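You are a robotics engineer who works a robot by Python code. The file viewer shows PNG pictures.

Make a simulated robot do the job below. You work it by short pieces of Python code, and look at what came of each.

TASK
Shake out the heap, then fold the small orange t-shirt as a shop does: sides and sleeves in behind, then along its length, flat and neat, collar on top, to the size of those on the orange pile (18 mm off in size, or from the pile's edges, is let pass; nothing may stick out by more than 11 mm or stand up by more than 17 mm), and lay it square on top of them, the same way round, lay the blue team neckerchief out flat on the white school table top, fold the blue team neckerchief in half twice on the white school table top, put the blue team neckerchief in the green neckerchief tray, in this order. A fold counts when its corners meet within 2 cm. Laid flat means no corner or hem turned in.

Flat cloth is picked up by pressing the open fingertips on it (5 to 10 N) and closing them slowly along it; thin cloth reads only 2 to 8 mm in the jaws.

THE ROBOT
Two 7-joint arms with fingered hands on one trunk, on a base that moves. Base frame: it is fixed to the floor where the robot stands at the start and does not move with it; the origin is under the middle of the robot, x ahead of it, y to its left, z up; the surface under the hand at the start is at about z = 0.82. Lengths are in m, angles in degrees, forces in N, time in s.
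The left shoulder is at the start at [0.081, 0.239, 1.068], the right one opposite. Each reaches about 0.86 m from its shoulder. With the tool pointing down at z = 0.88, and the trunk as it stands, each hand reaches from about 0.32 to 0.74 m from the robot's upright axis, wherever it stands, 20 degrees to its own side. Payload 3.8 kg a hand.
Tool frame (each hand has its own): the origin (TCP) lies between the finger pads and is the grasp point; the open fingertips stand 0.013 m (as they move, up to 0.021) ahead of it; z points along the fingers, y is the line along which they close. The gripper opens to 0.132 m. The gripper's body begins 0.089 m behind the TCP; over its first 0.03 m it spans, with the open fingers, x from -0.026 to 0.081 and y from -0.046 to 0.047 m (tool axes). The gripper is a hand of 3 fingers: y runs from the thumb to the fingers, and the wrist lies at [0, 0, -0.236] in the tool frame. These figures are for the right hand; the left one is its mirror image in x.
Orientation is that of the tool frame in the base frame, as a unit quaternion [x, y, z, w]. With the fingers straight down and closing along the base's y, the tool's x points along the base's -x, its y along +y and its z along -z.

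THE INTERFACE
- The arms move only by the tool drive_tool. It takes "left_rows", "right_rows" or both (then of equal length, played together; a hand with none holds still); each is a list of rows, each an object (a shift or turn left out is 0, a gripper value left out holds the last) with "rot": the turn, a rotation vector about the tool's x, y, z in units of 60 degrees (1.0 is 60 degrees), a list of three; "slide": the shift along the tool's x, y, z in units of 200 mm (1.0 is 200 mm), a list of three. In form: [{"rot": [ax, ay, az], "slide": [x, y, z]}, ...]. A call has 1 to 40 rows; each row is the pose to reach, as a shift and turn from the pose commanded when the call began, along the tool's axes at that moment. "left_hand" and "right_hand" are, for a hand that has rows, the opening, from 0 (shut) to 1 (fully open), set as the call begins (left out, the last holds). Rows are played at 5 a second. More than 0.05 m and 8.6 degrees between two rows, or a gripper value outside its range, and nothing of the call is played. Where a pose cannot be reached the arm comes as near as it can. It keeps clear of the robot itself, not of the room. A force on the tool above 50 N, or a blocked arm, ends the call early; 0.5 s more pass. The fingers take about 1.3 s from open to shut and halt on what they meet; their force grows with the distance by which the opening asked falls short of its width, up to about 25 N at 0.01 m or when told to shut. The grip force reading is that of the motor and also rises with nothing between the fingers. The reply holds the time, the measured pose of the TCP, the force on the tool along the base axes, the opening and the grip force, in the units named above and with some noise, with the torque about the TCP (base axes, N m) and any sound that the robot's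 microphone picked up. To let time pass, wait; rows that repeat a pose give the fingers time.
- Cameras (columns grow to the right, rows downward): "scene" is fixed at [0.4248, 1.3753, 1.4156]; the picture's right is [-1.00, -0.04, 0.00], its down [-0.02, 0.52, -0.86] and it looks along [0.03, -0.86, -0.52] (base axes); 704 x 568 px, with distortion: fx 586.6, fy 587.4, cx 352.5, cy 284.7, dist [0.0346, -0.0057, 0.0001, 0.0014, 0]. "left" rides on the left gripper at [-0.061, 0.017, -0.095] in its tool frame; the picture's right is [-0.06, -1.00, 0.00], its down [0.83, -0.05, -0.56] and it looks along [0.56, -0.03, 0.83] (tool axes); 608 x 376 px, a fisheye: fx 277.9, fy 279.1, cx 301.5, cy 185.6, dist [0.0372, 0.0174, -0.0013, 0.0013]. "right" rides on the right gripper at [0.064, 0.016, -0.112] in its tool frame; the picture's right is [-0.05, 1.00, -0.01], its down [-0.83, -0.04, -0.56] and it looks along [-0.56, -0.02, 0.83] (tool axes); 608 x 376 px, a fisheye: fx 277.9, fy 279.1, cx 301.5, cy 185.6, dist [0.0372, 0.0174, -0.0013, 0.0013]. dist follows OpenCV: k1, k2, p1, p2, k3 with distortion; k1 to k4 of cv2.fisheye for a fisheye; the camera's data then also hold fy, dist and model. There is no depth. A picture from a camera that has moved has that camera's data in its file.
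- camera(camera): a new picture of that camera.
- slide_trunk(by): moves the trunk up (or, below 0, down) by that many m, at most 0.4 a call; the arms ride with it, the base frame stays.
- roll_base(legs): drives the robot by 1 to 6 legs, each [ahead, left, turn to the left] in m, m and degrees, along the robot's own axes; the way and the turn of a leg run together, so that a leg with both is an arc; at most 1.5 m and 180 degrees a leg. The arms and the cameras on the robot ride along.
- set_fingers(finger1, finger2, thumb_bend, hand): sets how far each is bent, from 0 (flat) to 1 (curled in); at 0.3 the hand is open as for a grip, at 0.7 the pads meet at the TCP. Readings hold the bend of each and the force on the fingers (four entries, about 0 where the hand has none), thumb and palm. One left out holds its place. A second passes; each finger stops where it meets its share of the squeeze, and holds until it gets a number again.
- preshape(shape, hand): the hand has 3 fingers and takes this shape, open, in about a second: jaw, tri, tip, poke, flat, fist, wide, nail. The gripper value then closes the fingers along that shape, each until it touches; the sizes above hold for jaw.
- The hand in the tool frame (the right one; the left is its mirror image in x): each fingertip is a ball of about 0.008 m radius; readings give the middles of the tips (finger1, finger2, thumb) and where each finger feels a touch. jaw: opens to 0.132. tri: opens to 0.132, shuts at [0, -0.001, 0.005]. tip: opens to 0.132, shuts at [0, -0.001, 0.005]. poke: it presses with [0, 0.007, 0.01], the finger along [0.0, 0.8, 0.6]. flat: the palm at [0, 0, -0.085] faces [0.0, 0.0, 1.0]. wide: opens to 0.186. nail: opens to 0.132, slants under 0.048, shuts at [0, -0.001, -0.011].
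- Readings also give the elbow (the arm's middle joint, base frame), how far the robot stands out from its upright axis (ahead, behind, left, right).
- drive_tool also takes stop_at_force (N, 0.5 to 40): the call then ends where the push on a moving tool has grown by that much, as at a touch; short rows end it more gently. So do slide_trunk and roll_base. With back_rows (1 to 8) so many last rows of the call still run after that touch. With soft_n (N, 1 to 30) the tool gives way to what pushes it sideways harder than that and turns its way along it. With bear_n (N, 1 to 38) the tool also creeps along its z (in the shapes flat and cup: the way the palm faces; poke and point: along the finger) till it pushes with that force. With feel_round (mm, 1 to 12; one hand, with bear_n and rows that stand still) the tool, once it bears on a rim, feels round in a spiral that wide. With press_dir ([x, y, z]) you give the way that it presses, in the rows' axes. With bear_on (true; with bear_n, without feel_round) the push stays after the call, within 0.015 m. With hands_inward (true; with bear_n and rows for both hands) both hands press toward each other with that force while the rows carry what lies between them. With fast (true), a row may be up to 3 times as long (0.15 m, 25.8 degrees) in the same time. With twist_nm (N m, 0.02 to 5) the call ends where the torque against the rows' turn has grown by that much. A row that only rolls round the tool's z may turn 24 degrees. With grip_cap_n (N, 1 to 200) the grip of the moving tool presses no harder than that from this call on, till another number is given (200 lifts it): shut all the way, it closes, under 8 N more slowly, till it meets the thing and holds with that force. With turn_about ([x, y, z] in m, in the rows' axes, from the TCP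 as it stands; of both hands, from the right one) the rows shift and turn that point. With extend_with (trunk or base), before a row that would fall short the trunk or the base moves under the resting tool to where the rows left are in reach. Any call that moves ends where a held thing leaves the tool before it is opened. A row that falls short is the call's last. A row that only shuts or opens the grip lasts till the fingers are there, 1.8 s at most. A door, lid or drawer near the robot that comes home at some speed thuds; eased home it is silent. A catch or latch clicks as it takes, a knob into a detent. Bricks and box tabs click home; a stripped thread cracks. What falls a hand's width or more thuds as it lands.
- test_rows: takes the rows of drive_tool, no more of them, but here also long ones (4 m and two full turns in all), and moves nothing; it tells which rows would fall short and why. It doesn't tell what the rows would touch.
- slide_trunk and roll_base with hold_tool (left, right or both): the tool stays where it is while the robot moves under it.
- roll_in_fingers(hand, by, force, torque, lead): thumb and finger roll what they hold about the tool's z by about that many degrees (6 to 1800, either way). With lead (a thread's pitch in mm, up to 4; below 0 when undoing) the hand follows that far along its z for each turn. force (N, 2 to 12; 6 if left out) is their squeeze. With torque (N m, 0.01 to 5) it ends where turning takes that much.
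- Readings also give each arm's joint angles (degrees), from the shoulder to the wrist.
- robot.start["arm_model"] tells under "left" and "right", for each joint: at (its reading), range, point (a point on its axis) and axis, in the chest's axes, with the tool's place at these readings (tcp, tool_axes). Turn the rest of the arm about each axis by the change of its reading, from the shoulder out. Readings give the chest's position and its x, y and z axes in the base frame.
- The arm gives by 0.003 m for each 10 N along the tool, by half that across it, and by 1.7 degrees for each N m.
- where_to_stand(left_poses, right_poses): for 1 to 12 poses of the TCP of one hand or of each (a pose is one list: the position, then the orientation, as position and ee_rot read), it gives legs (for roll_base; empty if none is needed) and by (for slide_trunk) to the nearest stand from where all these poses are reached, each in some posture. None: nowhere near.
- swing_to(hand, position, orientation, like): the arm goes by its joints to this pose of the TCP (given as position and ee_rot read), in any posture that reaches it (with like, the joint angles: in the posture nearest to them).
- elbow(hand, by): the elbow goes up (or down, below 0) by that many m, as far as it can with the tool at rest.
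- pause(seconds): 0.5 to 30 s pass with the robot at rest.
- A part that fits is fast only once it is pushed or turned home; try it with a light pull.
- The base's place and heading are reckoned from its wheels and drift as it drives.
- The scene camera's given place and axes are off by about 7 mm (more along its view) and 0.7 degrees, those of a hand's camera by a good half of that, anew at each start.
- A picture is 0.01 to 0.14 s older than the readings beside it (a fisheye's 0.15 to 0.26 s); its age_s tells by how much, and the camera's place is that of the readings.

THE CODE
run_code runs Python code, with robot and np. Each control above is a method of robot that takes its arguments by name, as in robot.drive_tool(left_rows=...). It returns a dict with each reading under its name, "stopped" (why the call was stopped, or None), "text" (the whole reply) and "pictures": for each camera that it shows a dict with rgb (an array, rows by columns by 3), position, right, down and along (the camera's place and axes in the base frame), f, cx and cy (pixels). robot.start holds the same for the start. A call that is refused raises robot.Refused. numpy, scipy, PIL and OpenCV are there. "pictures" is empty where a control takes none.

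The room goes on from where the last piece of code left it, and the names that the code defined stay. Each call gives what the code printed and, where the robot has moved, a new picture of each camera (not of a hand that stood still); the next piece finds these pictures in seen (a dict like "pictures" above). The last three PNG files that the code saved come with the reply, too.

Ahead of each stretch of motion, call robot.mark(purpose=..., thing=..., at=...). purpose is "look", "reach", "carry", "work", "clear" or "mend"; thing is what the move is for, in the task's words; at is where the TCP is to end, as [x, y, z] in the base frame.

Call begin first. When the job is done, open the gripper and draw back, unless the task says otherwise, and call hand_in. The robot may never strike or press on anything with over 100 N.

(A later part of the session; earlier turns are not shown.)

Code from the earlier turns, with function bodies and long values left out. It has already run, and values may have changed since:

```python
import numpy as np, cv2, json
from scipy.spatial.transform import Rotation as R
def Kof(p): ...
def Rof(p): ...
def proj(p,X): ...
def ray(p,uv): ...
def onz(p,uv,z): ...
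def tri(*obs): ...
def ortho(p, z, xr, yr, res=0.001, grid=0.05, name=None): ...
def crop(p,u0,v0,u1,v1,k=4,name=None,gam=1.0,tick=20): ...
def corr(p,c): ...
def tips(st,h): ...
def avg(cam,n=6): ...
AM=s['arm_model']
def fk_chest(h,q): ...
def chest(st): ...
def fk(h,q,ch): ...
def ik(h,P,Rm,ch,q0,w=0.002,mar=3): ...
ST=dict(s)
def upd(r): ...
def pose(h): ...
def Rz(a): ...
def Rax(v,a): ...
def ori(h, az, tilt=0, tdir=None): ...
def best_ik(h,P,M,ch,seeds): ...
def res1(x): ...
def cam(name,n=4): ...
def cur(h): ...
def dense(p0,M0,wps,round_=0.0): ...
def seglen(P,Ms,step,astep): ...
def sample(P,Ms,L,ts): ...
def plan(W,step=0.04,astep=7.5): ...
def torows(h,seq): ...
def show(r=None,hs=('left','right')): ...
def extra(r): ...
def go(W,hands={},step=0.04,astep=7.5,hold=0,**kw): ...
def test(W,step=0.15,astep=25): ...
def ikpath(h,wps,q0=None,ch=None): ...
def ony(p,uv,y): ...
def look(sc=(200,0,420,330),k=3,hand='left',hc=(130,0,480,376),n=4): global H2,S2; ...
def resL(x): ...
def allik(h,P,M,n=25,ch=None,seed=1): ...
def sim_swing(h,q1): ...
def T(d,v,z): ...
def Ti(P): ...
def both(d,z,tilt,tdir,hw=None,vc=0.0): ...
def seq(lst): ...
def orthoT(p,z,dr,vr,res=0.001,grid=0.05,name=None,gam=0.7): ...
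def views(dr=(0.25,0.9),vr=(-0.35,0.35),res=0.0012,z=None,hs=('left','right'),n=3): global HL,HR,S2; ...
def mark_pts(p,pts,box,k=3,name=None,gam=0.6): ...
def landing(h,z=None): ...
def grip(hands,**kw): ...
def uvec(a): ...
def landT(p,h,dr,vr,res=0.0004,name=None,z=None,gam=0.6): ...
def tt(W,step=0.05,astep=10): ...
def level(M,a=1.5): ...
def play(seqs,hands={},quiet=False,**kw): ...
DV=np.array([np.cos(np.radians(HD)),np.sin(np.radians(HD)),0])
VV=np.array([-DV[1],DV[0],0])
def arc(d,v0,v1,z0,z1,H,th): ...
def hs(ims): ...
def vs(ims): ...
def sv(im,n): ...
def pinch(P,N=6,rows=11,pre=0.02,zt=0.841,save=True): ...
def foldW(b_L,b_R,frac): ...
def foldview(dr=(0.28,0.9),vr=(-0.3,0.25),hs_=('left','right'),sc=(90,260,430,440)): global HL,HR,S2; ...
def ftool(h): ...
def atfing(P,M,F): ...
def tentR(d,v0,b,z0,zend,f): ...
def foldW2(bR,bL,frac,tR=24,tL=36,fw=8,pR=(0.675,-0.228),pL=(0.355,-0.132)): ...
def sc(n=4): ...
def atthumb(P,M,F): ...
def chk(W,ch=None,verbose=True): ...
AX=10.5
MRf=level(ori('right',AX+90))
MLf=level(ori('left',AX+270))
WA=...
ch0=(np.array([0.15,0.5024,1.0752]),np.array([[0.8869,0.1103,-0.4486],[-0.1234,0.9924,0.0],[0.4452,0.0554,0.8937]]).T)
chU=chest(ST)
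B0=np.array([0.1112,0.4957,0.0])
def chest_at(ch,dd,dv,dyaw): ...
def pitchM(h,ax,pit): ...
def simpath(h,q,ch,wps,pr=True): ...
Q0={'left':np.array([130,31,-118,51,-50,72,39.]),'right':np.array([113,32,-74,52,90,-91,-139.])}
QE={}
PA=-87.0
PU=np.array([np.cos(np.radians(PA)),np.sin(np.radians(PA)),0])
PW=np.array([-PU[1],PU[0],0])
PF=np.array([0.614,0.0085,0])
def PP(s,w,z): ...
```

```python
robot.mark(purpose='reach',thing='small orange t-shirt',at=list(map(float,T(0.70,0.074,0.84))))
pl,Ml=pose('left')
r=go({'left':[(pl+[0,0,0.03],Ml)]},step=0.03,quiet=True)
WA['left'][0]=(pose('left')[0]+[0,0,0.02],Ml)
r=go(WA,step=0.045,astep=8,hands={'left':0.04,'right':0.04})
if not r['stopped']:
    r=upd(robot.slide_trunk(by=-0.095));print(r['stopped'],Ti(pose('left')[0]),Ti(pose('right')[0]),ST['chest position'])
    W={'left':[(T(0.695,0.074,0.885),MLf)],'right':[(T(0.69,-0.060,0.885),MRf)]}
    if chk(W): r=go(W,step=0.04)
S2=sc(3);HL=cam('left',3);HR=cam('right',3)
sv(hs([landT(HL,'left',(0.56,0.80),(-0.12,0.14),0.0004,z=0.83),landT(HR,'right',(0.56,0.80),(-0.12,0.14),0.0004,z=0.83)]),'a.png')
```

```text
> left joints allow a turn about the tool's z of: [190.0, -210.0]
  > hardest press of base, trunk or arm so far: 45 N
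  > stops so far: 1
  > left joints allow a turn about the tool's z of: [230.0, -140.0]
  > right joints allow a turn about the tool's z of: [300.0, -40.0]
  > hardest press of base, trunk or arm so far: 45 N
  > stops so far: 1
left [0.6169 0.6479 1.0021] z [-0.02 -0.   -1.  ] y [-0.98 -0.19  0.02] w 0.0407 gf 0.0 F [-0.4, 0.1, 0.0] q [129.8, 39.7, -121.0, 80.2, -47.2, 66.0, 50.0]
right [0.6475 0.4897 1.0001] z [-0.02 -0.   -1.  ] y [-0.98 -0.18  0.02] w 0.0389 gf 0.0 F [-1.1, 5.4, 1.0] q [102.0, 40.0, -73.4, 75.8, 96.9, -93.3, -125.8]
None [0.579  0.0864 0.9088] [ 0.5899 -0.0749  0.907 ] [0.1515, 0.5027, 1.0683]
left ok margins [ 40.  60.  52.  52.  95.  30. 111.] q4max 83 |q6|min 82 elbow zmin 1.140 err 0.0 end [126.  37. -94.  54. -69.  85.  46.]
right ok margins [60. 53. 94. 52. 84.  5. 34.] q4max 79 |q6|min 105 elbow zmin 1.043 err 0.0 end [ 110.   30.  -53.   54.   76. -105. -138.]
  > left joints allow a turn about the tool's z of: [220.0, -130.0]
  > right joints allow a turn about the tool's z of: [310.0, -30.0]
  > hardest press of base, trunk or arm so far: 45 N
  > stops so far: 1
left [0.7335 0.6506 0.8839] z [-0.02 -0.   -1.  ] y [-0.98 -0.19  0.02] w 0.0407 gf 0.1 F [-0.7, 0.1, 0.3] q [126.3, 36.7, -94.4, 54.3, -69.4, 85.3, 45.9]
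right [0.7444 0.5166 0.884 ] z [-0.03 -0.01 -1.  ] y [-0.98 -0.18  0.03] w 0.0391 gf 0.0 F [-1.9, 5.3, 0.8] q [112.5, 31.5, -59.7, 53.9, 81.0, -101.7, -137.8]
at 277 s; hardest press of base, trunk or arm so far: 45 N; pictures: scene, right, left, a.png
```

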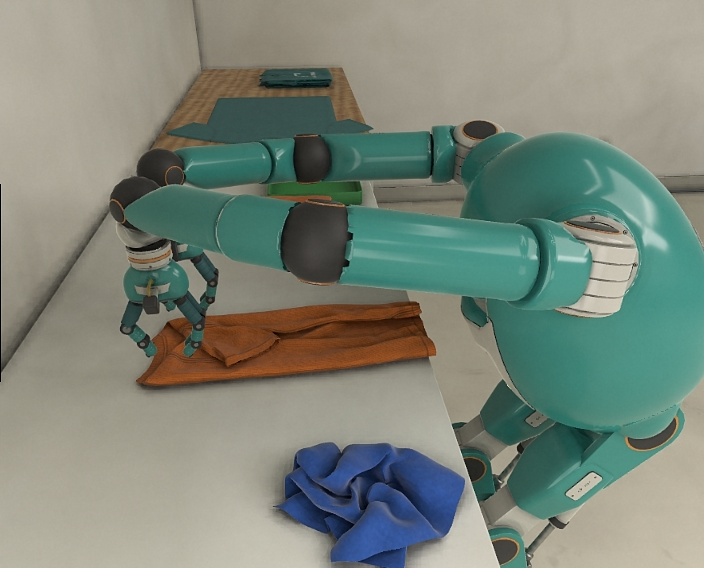

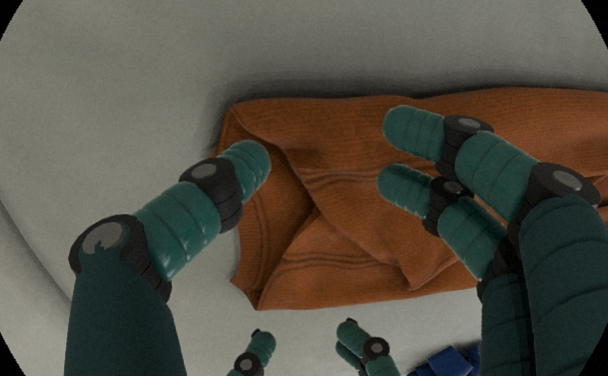

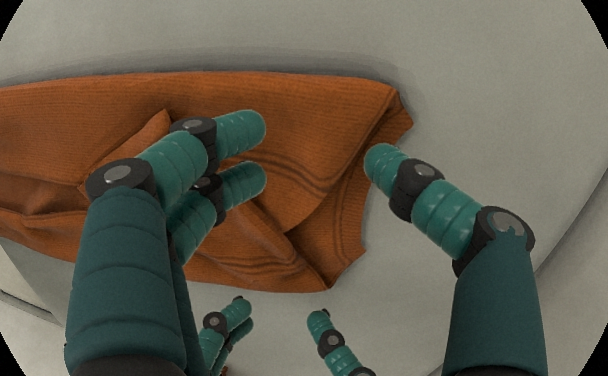

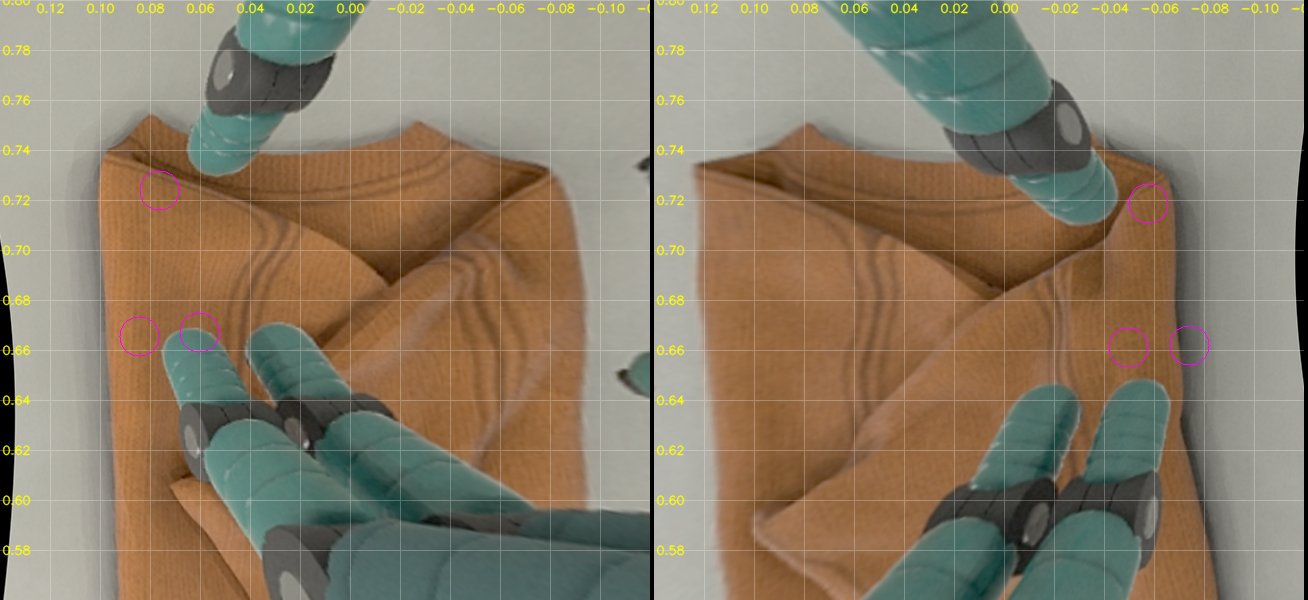

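```python
W={'right':[(T(0.688,-0.036,0.870),MRf),(T(0.688,-0.036,0.851),MRf),(T(0.689,-0.056,0.850),MRf)],
   'left':[(T(0.693,0.080,0.880),MLf),(T(0.692,0.078,0.868),MLf),(T(0.692,0.075,0.856),MLf)]}
if chk(W): r=go(W,step=0.012)
HL=cam('left',3);HR=cam('right',3)
sv(hs([landT(HL,'left',(0.56,0.80),(-0.12,0.14),0.0004,z=0.83),landT(HR,'right',(0.56,0.80),(-0.12,0.14),0.0004,z=0.83)]),'a.png')
```

```text
right ok margins [58. 51. 86. 50. 84. 16. 35.] q4max 55 |q6|min 99 elbow zmin 1.054 err 0.0 end [ 110.   31.  -61.   55.   80.  -99. -137.]
left ok margins [ 44.  60.  52.  54.  94.  31. 125.] q4max 56 |q6|min 82 elbow zmin 1.127 err 0.0 end [124.  37. -95.  56. -70.  82.  47.]
  > left joints allow a turn about the tool's z of: [220.0, -130.0]
  > right joints allow a turn about the tool's z of: [320.0, -30.0]
  > hardest press of base, trunk or arm so far: 45 N
  > stops so far: 1
right [0.7448 0.5205 0.849 ] z [-0.03  0.   -1.  ] y [-0.98 -0.17  0.03] w 0.0391 gf 0.1 F [-1.4, 5.8, 1.2] q [109.2, 30.7, -59.7, 54.5, 79.3, -98.6, -137.1]
left [0.7308 0.6505 0.8555] z [-0.03 -0.01 -1.  ] y [-0.98 -0.18  0.03] w 0.0407 gf 0.0 F [-0.6, 0.4, 0.1] q [124.0, 36.8, -94.9, 56.2, -70.5, 82.6, 46.8]
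at 278 s; hardest press of base, trunk or arm so far: 45 N; pictures: scene, right, left, a.png
```

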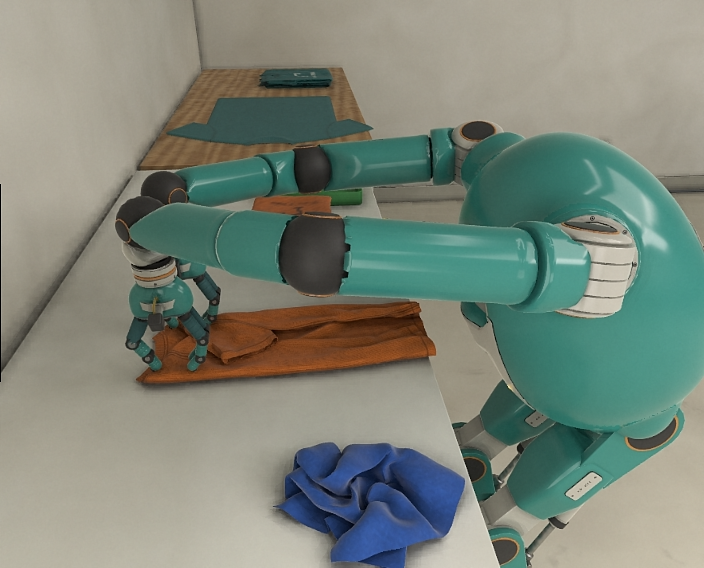

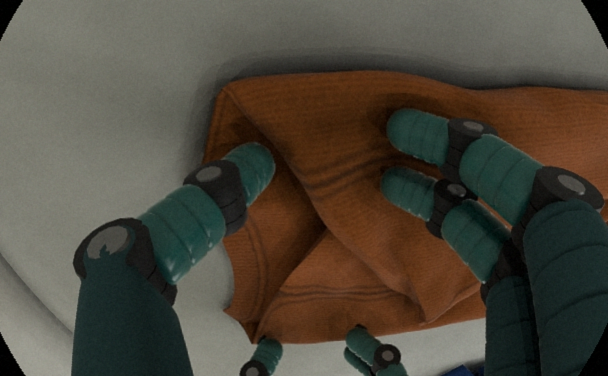

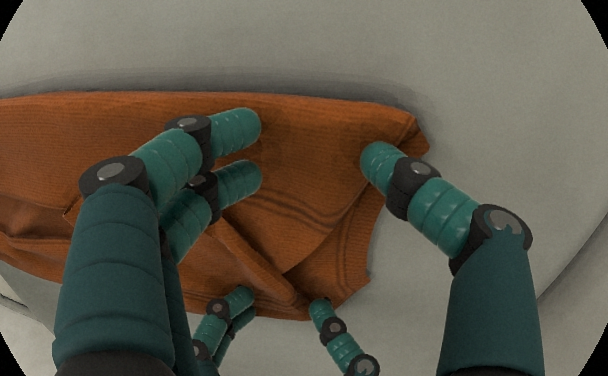

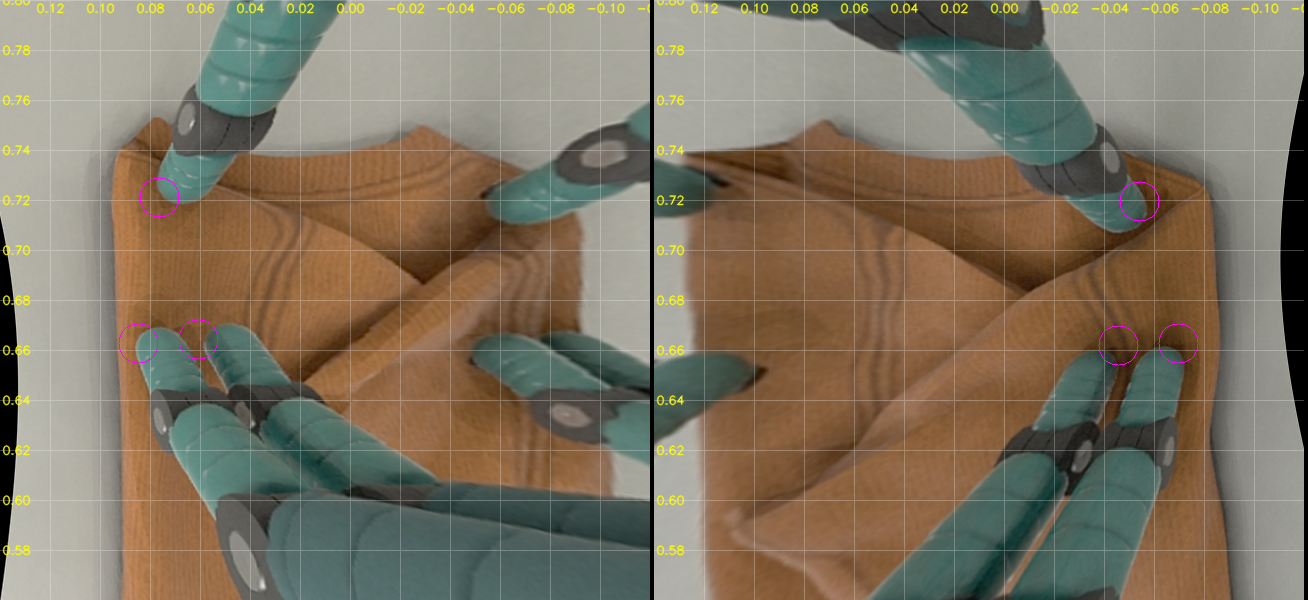

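```python
MRg=level(ori('right',AX+90),4.5);MLg=level(ori('left',AX+270),2.0)
W={'right':[(T(0.689,-0.057,0.843),MRg)],'left':[(T(0.692,0.071,0.842),MLg)]}
chk(W,verbose=False)
r=go(W,step=0.012,quiet=True)
r=play({h:[cur(h)]*6 for h in W},bear_n=6)
a=hs([crop(cam(h,2),180,40,460,260,2,None,0.58) for h in ('left','right')])
print([Ti(t).round(3) for t in tips(ST,'left')],[Ti(t).round(3) for t in tips(ST,'right')])
r=play({h:[cur(h)]*12 for h in W},{h:0 for h in W},bear_n=6,grip_cap_n=7)
b=hs([crop(cam(h,2),180,40,460,260,2,None,0.58) for h in ('left','right')])
sv(vs([a,b]),'c.png');print({h:ST[h+'_fingertips'] for h in W})
S2=sc(4);orthoT(S2,0.830,(0.22,0.80),(-0.2,0.2),0.0007,0.02,name='a.png');
```

```text
> left joints allow a turn about the tool's z of: [220.0, -130.0]
  > right joints allow a turn about the tool's z of: [320.0, -30.0]
  > hardest press of base, trunk or arm so far: 45 N
  > stops so far: 1
  > left joints allow a turn about the tool's z of: [220.0, -130.0]
  > right joints allow a turn about the tool's z of: [320.0, -30.0]
  > hardest press of base, trunk or arm so far: 45 N
  > stops so far: 1
right [0.7428 0.5197 0.8419] z [-0.07 -0.02 -1.  ] y [-0.98 -0.18  0.07] w 0.0412 gf 0.0 F [-0.3, 5.2, 5.3] q [109.7, 28.4, -60.2, 49.5, 79.7, -99.9, -140.2]
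left [0.7319 0.6469 0.8381] z [-0.03 -0.   -1.  ] y [-0.98 -0.18  0.03] w 0.0386 gf 0.0 F [-0.3, 0.9, 6.3] q [122.5, 35.4, -95.0, 55.0, -71.1, 81.4, 46.6]
[array([0.665, 0.081, 0.833]), array([0.665, 0.057, 0.834]), array([0.722, 0.073, 0.833])] [array([ 0.66 , -0.071,  0.839]), array([ 0.66 , -0.047,  0.839]), array([ 0.717, -0.054,  0.835])]
  > left joints allow a turn about the tool's z of: [220.0, -130.0]
  > right joints allow a turn about the tool's z of: [320.0, -30.0]
  > hardest press of base, trunk or arm so far: 45 N
  > stops so far: 1
right [0.7417 0.5196 0.8434] z [-0.07 -0.02 -1.  ] y [-0.98 -0.19  0.07] w 0.0 gf 7.0 F [-2.5, 5.9, 6.2] q [109.8, 28.5, -60.0, 49.4, 79.9, -100.1, -140.5]
left [0.7302 0.6463 0.8386] z [-0.03 -0.01 -1.  ] y [-0.98 -0.18  0.03] w 0.0023 gf 7.1 F [-1.9, -0.9, 4.8] q [122.5, 35.5, -95.0, 55.0, -70.9, 81.6, 46.5]
{'right': [[0.0119, 0.0103, 0.0058], [-0.0117, 0.007, 0.0067], [-0.0005, -0.0099, 0.0044]], 'left': [[-0.0116, 0.0036, 0.0057], [0.0124, 0.0046, 0.0058], [0.0001, -0.0132, 0.0042]]}
at 285 s; hardest press of base, trunk or arm so far: 45 N; pictures: scene, right, left, c.png, a.png
```

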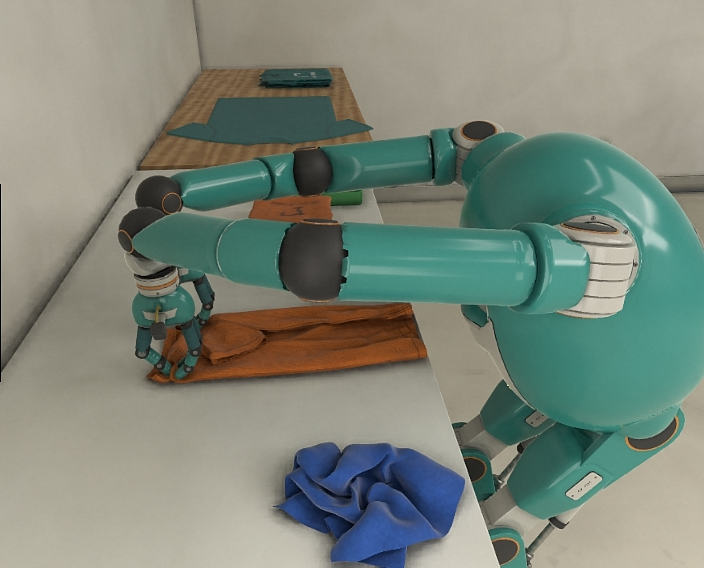

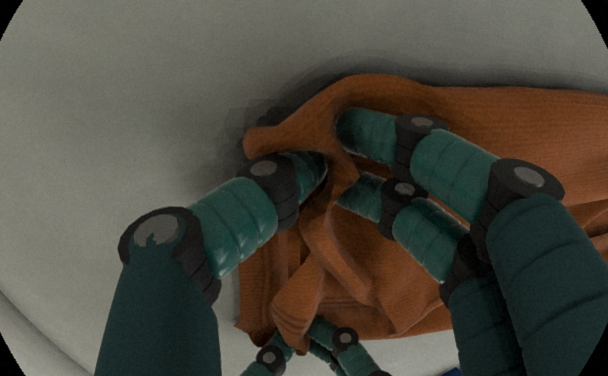

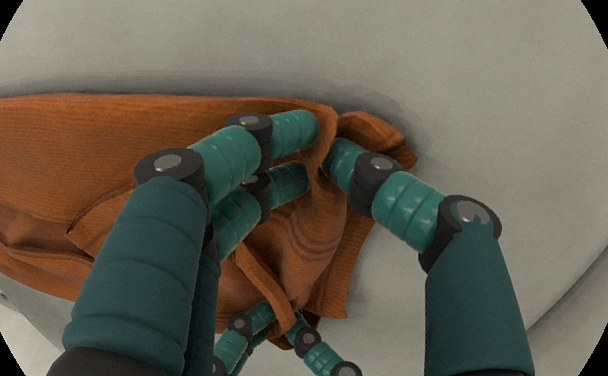

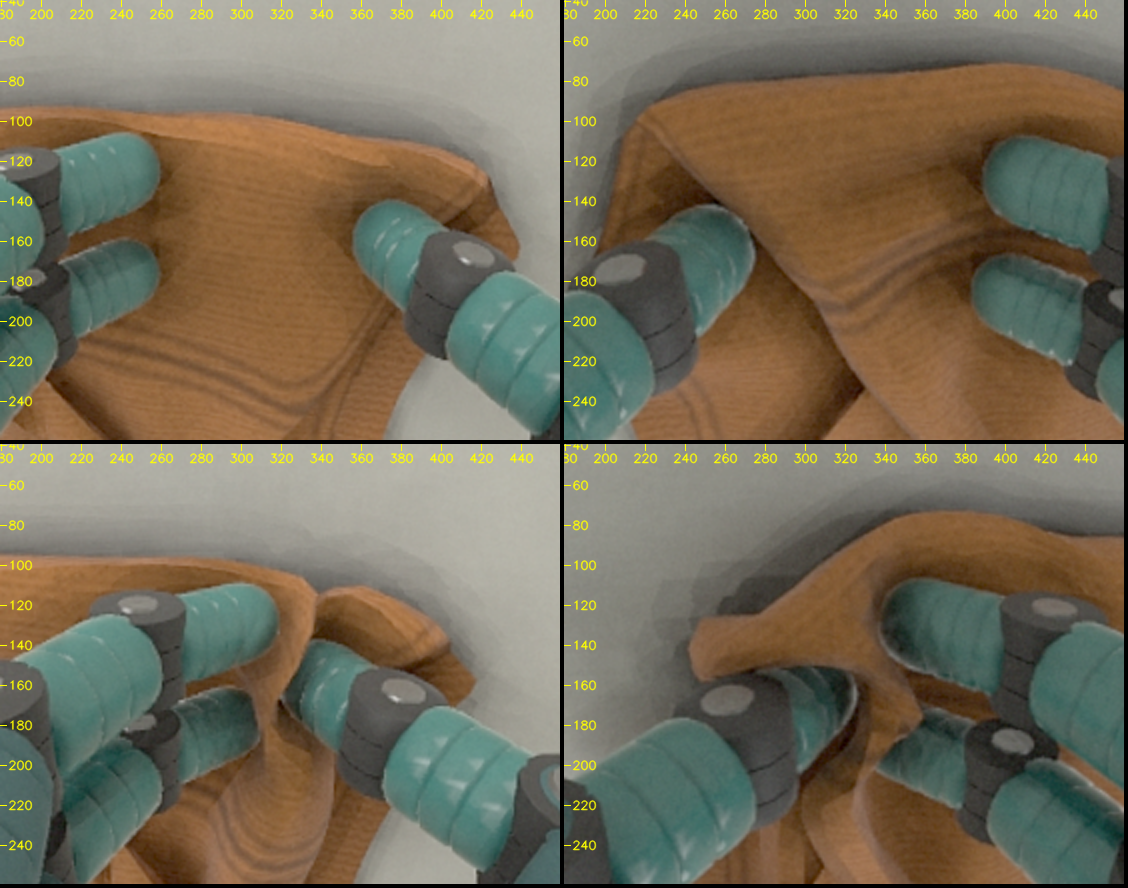

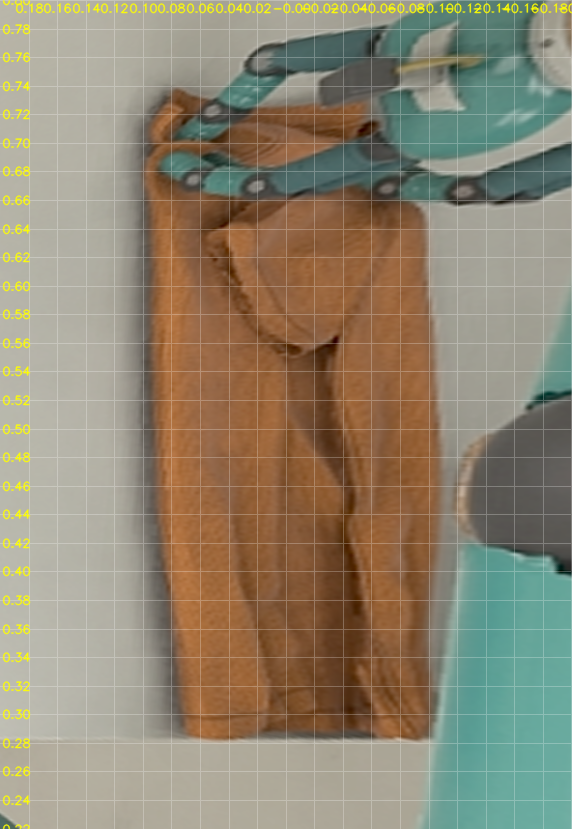

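```python
def PM(h,pit): return Rax([np.sin(np.radians(AX)),-np.cos(np.radians(AX)),0],pit)@(MLg if h=='left' else MRg)
VL,VR=0.071,-0.057
W={h:[(T(0.680,v,0.88),PM(h,3)),(T(0.648,v-0.002,0.938),PM(h,7)),(T(0.606,v-0.004,0.976),PM(h,12))] for h,v in (('left',VL),('right',VR))}
if chk(W):
    robot.mark(purpose='work',thing='small orange t-shirt',at=list(map(float,T(0.345,0.053,0.866))))
    r=go(W,step=0.025,grip_cap_n=20)
S2=sc(3);HL=cam('left',2);HR=cam('right',2)
sv(vs([hs([crop(HL,0,0,608,376,1,None,0.55,40),crop(HR,0,0,608,376,1,None,0.55,40)]),crop(S2,120,220,460,410,4,None,0.75,20)]),'b.png')
```

```text
left ok margins [ 31.  62.  52.  51.  90.  33. 101.] q4max 93 |q6|min 82 elbow zmin 1.140 err 0.0 end [139.  53. -93.  93. -74.  82.  71.]
right ok margins [57. 55. 88. 54. 79.  6. 36.] q4max 89 |q6|min 102 elbow zmin 1.062 err 0.0 end [ 113.   44.  -52.   89.   85. -109. -115.]
  > left joints allow a turn about the tool's z of: [240.0, -100.0]
  > right joints allow a turn about the tool's z of: [280.0, -50.0]
  > hardest press of base, trunk or arm so far: 45 N
  > stops so far: 1
left [0.6471 0.6334 0.9725] z [ 0.17  0.03 -0.99] y [-0.97 -0.18 -0.17] w 0.0011 gf 19.8 F [-0.4, -0.2, -0.3] q [138.6, 53.1, -92.6, 93.3, -74.4, 81.9, 71.2]
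right [0.6635 0.5052 0.9729] z [ 0.13  0.02 -0.99] y [-0.98 -0.17 -0.13] w 0.0 gf 20.2 F [-1.8, 5.5, 0.7] q [117.5, 46.9, -60.0, 89.8, 89.8, -103.2, -114.0]
at 287 s; hardest press of base, trunk or arm so far: 45 N; pictures: scene, right, left, b.png
```

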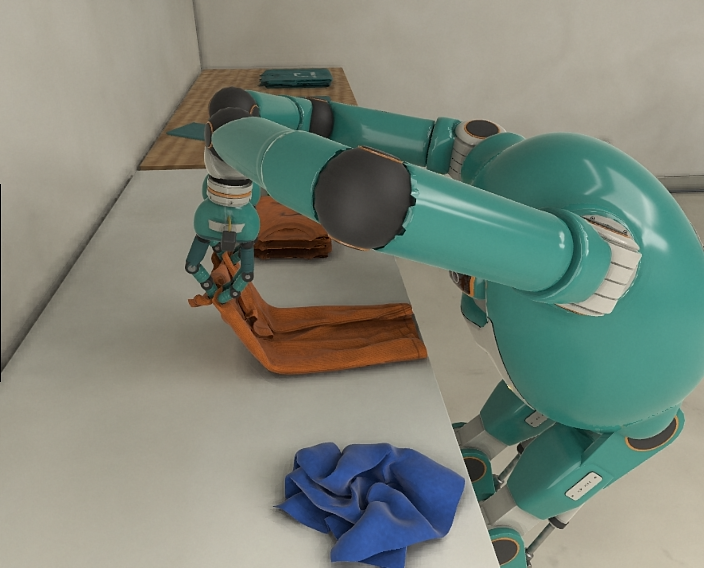

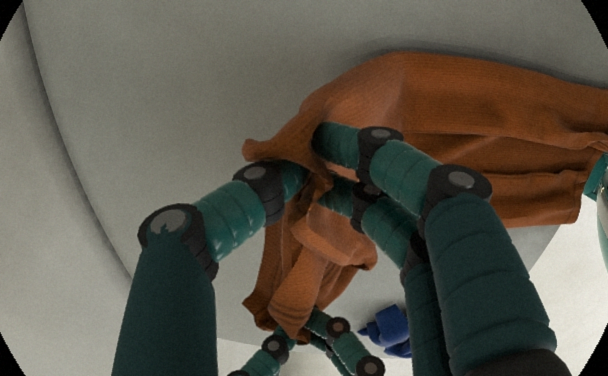

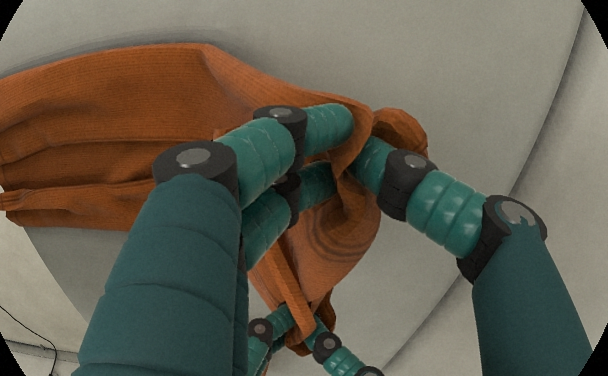

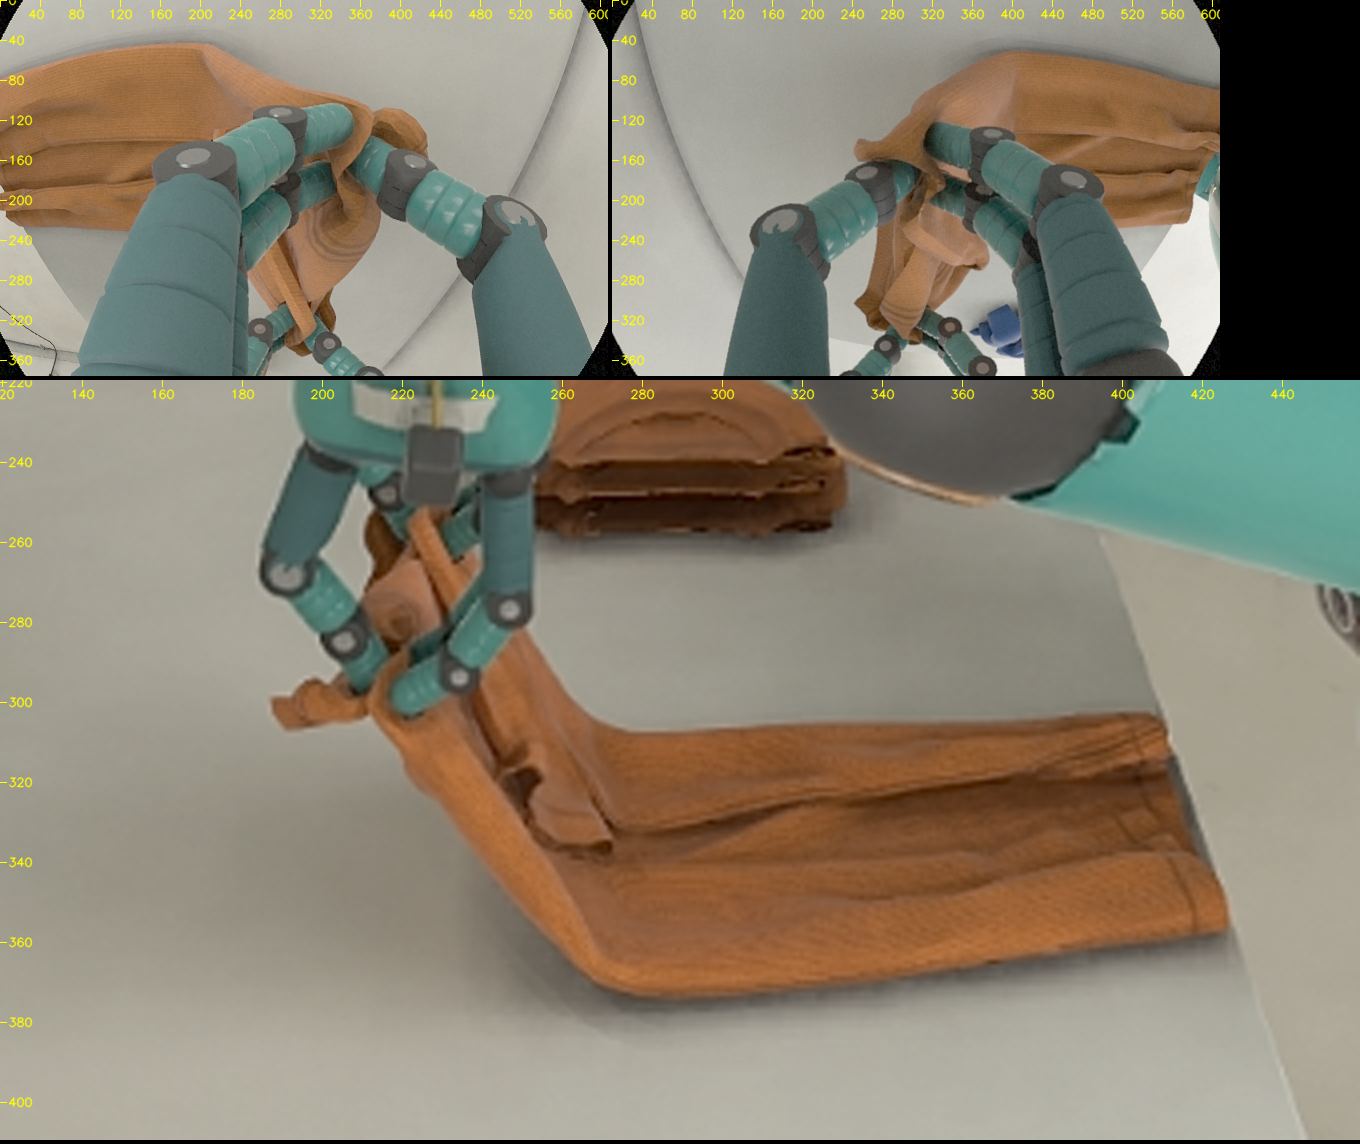

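```python
r=upd(robot.roll_base(legs=[[-0.20,-0.008,0]]));print(r['stopped'],ST['robot x, y, heading'],Ti(pose('left')[0]),Ti(pose('right')[0]))
S2=sc(3);HL=cam('left',2);HR=cam('right',2)
sv(vs([hs([crop(HL,0,0,608,376,1,None,0.55,40),crop(HR,0,0,608,376,1,None,0.55,40)]),crop(S2,200,220,480,410,4,None,0.75,20)]),'b.png')
orthoT(S2,0.828,(0.22,0.60),(-0.2,0.2),0.0006,0.02,name='a.png');
```

```text
None [-0.0864, 0.4666, 7.3] [0.4086 0.0619 0.9727] [ 0.4097 -0.0673  0.9731]
at 289 s; hardest press of base, trunk or arm so far: 45 N; pictures: scene, right, left, b.png, a.png
```

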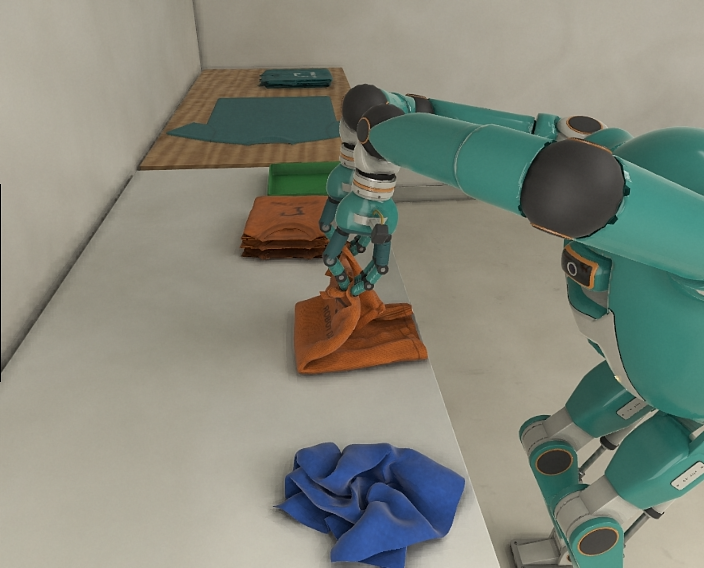

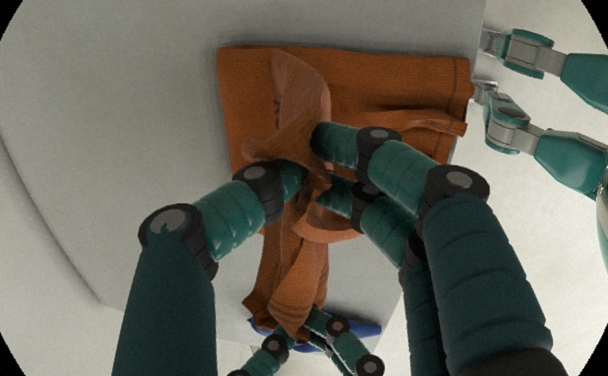

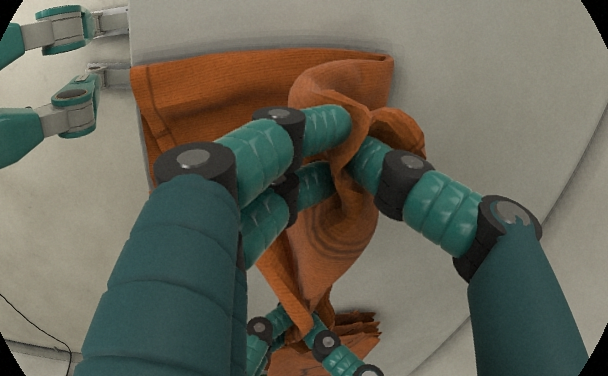

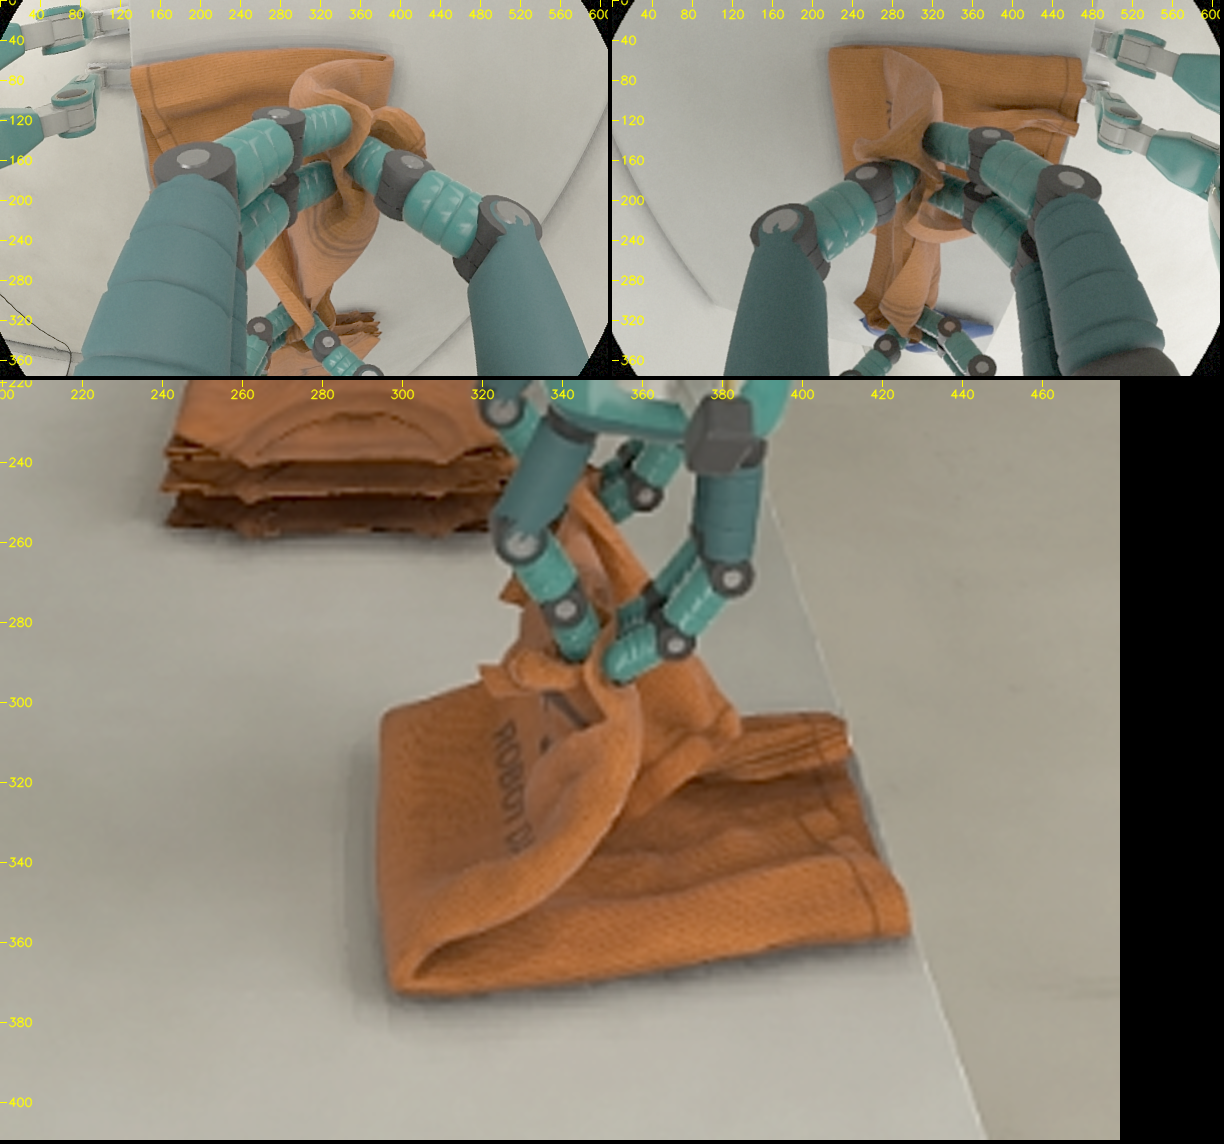

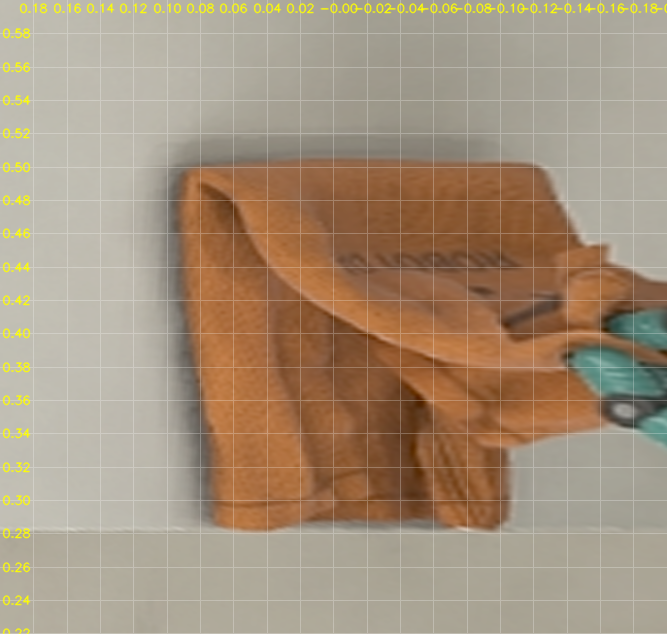

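```python
VL,VR=0.057,-0.072
W={h:[(T(0.385,v+0.003,0.94),PM(h,19)),(T(0.365,v+0.001,0.905),PM(h,25))] for h,v in (('left',VL),('right',VR))}
if chk(W): r=go(W,step=0.02)
S2=sc(3);HL=cam('left',2);HR=cam('right',2)
sv(vs([hs([crop(HL,0,0,608,376,1,None,0.55,40),crop(HR,0,0,608,376,1,None,0.55,40)]),crop(S2,260,250,480,400,5,None,0.75,20)]),'b.png')
orthoT(S2,0.828,(0.22,0.60),(-0.2,0.2),0.0006,0.02,name='a.png');
```

```text
left ok margins [32. 78. 50. 26. 67. 37. 76.] q4max 118 |q6|min 73 elbow zmin 1.206 err 0.0 end [136.  55. -97. 118. -97.  73.  96.]
right ok margins [56. 73. 84. 27. 78. 15. 64.] q4max 117 |q6|min 96 elbow zmin 1.084 err 0.0 end [109.  53. -63. 117.  75. -96. -97.]
  > left joints allow a turn about the tool's z of: [270.0, -70.0]
  > right joints allow a turn about the tool's z of: [270.0, -70.0]
  > hardest press of base, trunk or arm so far: 45 N
  > stops so far: 1
left [0.408  0.5942 0.9054] z [ 0.38  0.07 -0.92] y [-0.91 -0.17 -0.39] w 0.0011 gf 19.9 F [-0.4, 0.5, -0.2] q [136.6, 55.4, -97.4, 117.7, -96.1, 72.9, 96.2]
right [0.424  0.4665 0.9052] z [ 0.34  0.07 -0.94] y [-0.92 -0.17 -0.35] w 0.0 gf 20.4 F [-2.1, 4.9, 1.0] q [108.7, 52.7, -62.7, 116.4, 74.9, -95.3, -97.4]
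at 293 s; hardest press of base, trunk or arm so far: 45 N; pictures: scene, right, left, b.png, a.png
```

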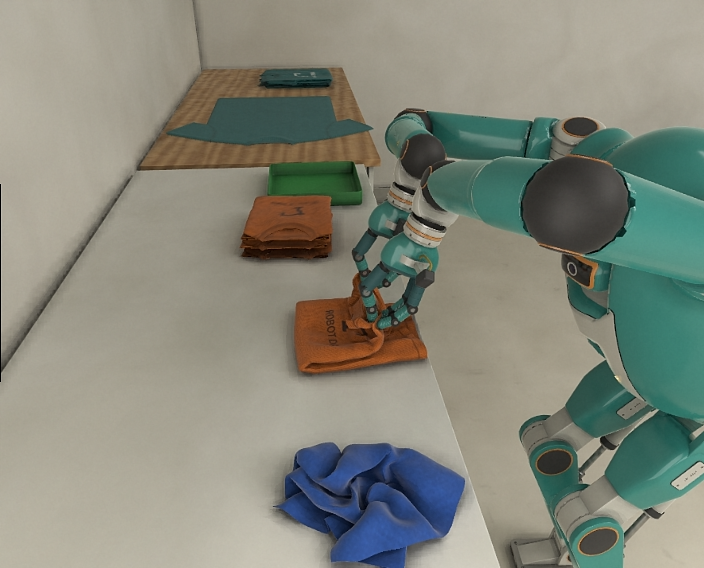

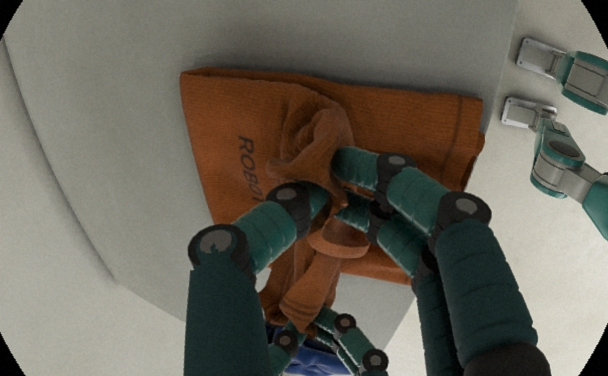

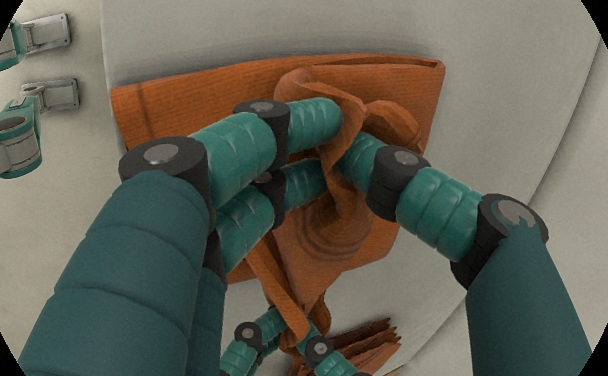

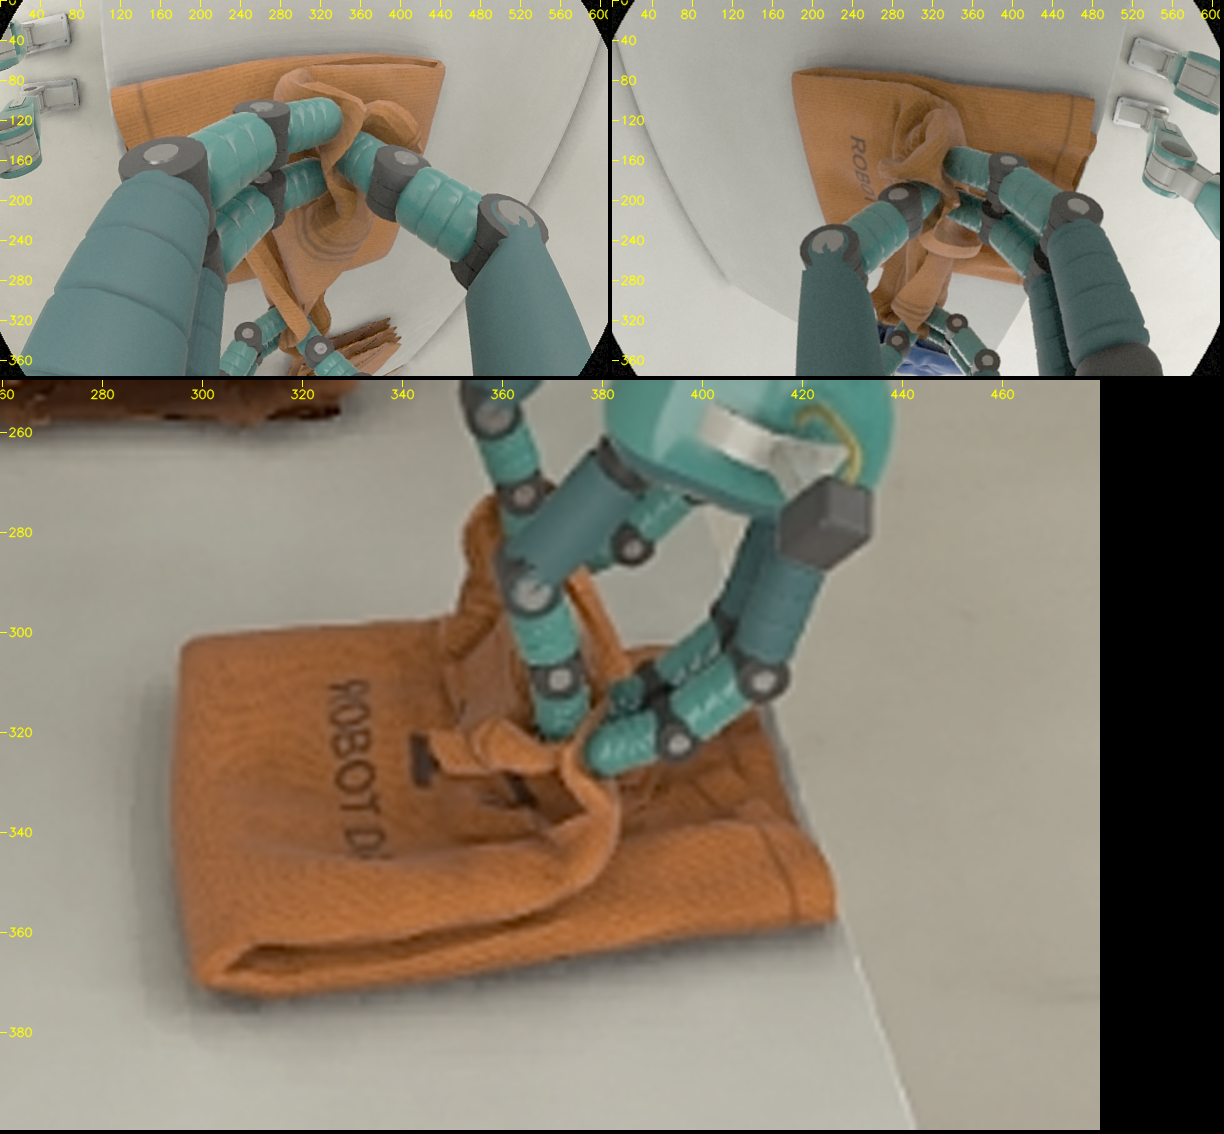

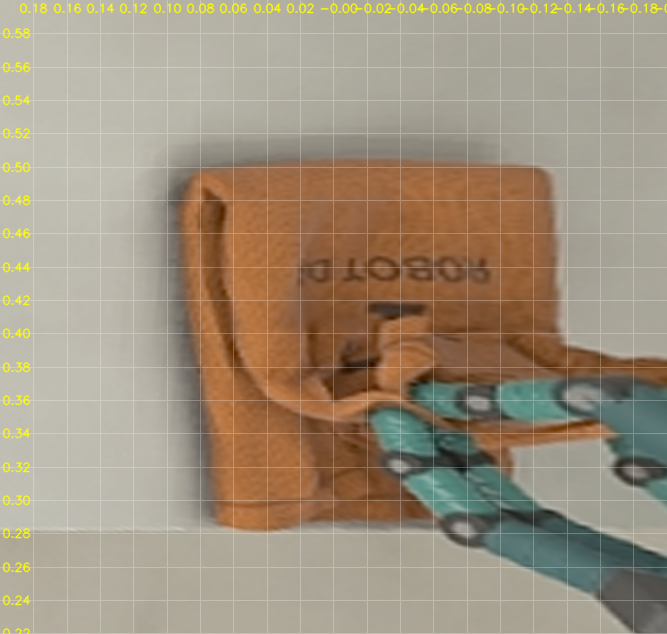

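```python
W={h:[(T(0.350,v,0.884),PM(h,31)),(T(0.338,v-0.001,0.868),PM(h,36))] for h,v in (('left',VL),('right',VR))}
if chk(W): r=go(W,step=0.015)
S2=sc(3);HL=cam('left',2);HR=cam('right',2)
sv(vs([hs([crop(HL,0,0,608,376,1,None,0.55,40),crop(HR,0,0,608,376,1,None,0.55,40)]),crop(S2,260,250,480,400,5,None,0.75,20)]),'b.png')
sv(hs([landT(HL,'left',(0.24,0.54),(-0.14,0.14),0.0005,z=0.835),landT(HR,'right',(0.24,0.54),(-0.14,0.14),0.0005,z=0.835)]),'a.png')
```

```text
left ok margins [35. 74. 46. 13. 47. 37. 55.] q4max 131 |q6|min 74 elbow zmin 1.188 err 0.0 end [ 133.   51. -101.  131. -117.   78.  117.]
right ok margins [64. 76. 79. 13. 97. 19. 81.] q4max 131 |q6|min 95 elbow zmin 1.057 err 0.0 end [104.  53. -68. 131.  57. -96. -85.]
  > left joints allow a turn about the tool's z of: [310.0, -80.0]
  > right joints allow a turn about the tool's z of: [270.0, -100.0]
  > hardest press of base, trunk or arm so far: 45 N
  > stops so far: 1
left [0.3815 0.5896 0.8673] z [ 0.55  0.11 -0.83] y [-0.81 -0.15 -0.56] w 0.0011 gf 20.1 F [-0.3, -0.3, 0.3] q [135.0, 50.9, -103.1, 130.5, -116.8, 76.6, 118.1]
right [0.3969 0.4606 0.8676] z [ 0.52  0.09 -0.85] y [-0.84 -0.15 -0.52] w 0.0 gf 19.7 F [-2.5, 5.1, 1.0] q [104.3, 52.6, -68.6, 130.9, 57.5, -96.4, -84.1]
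at 294 s; hardest press of base, trunk or arm so far: 45 N; pictures: scene, right, left, b.png, a.png
```

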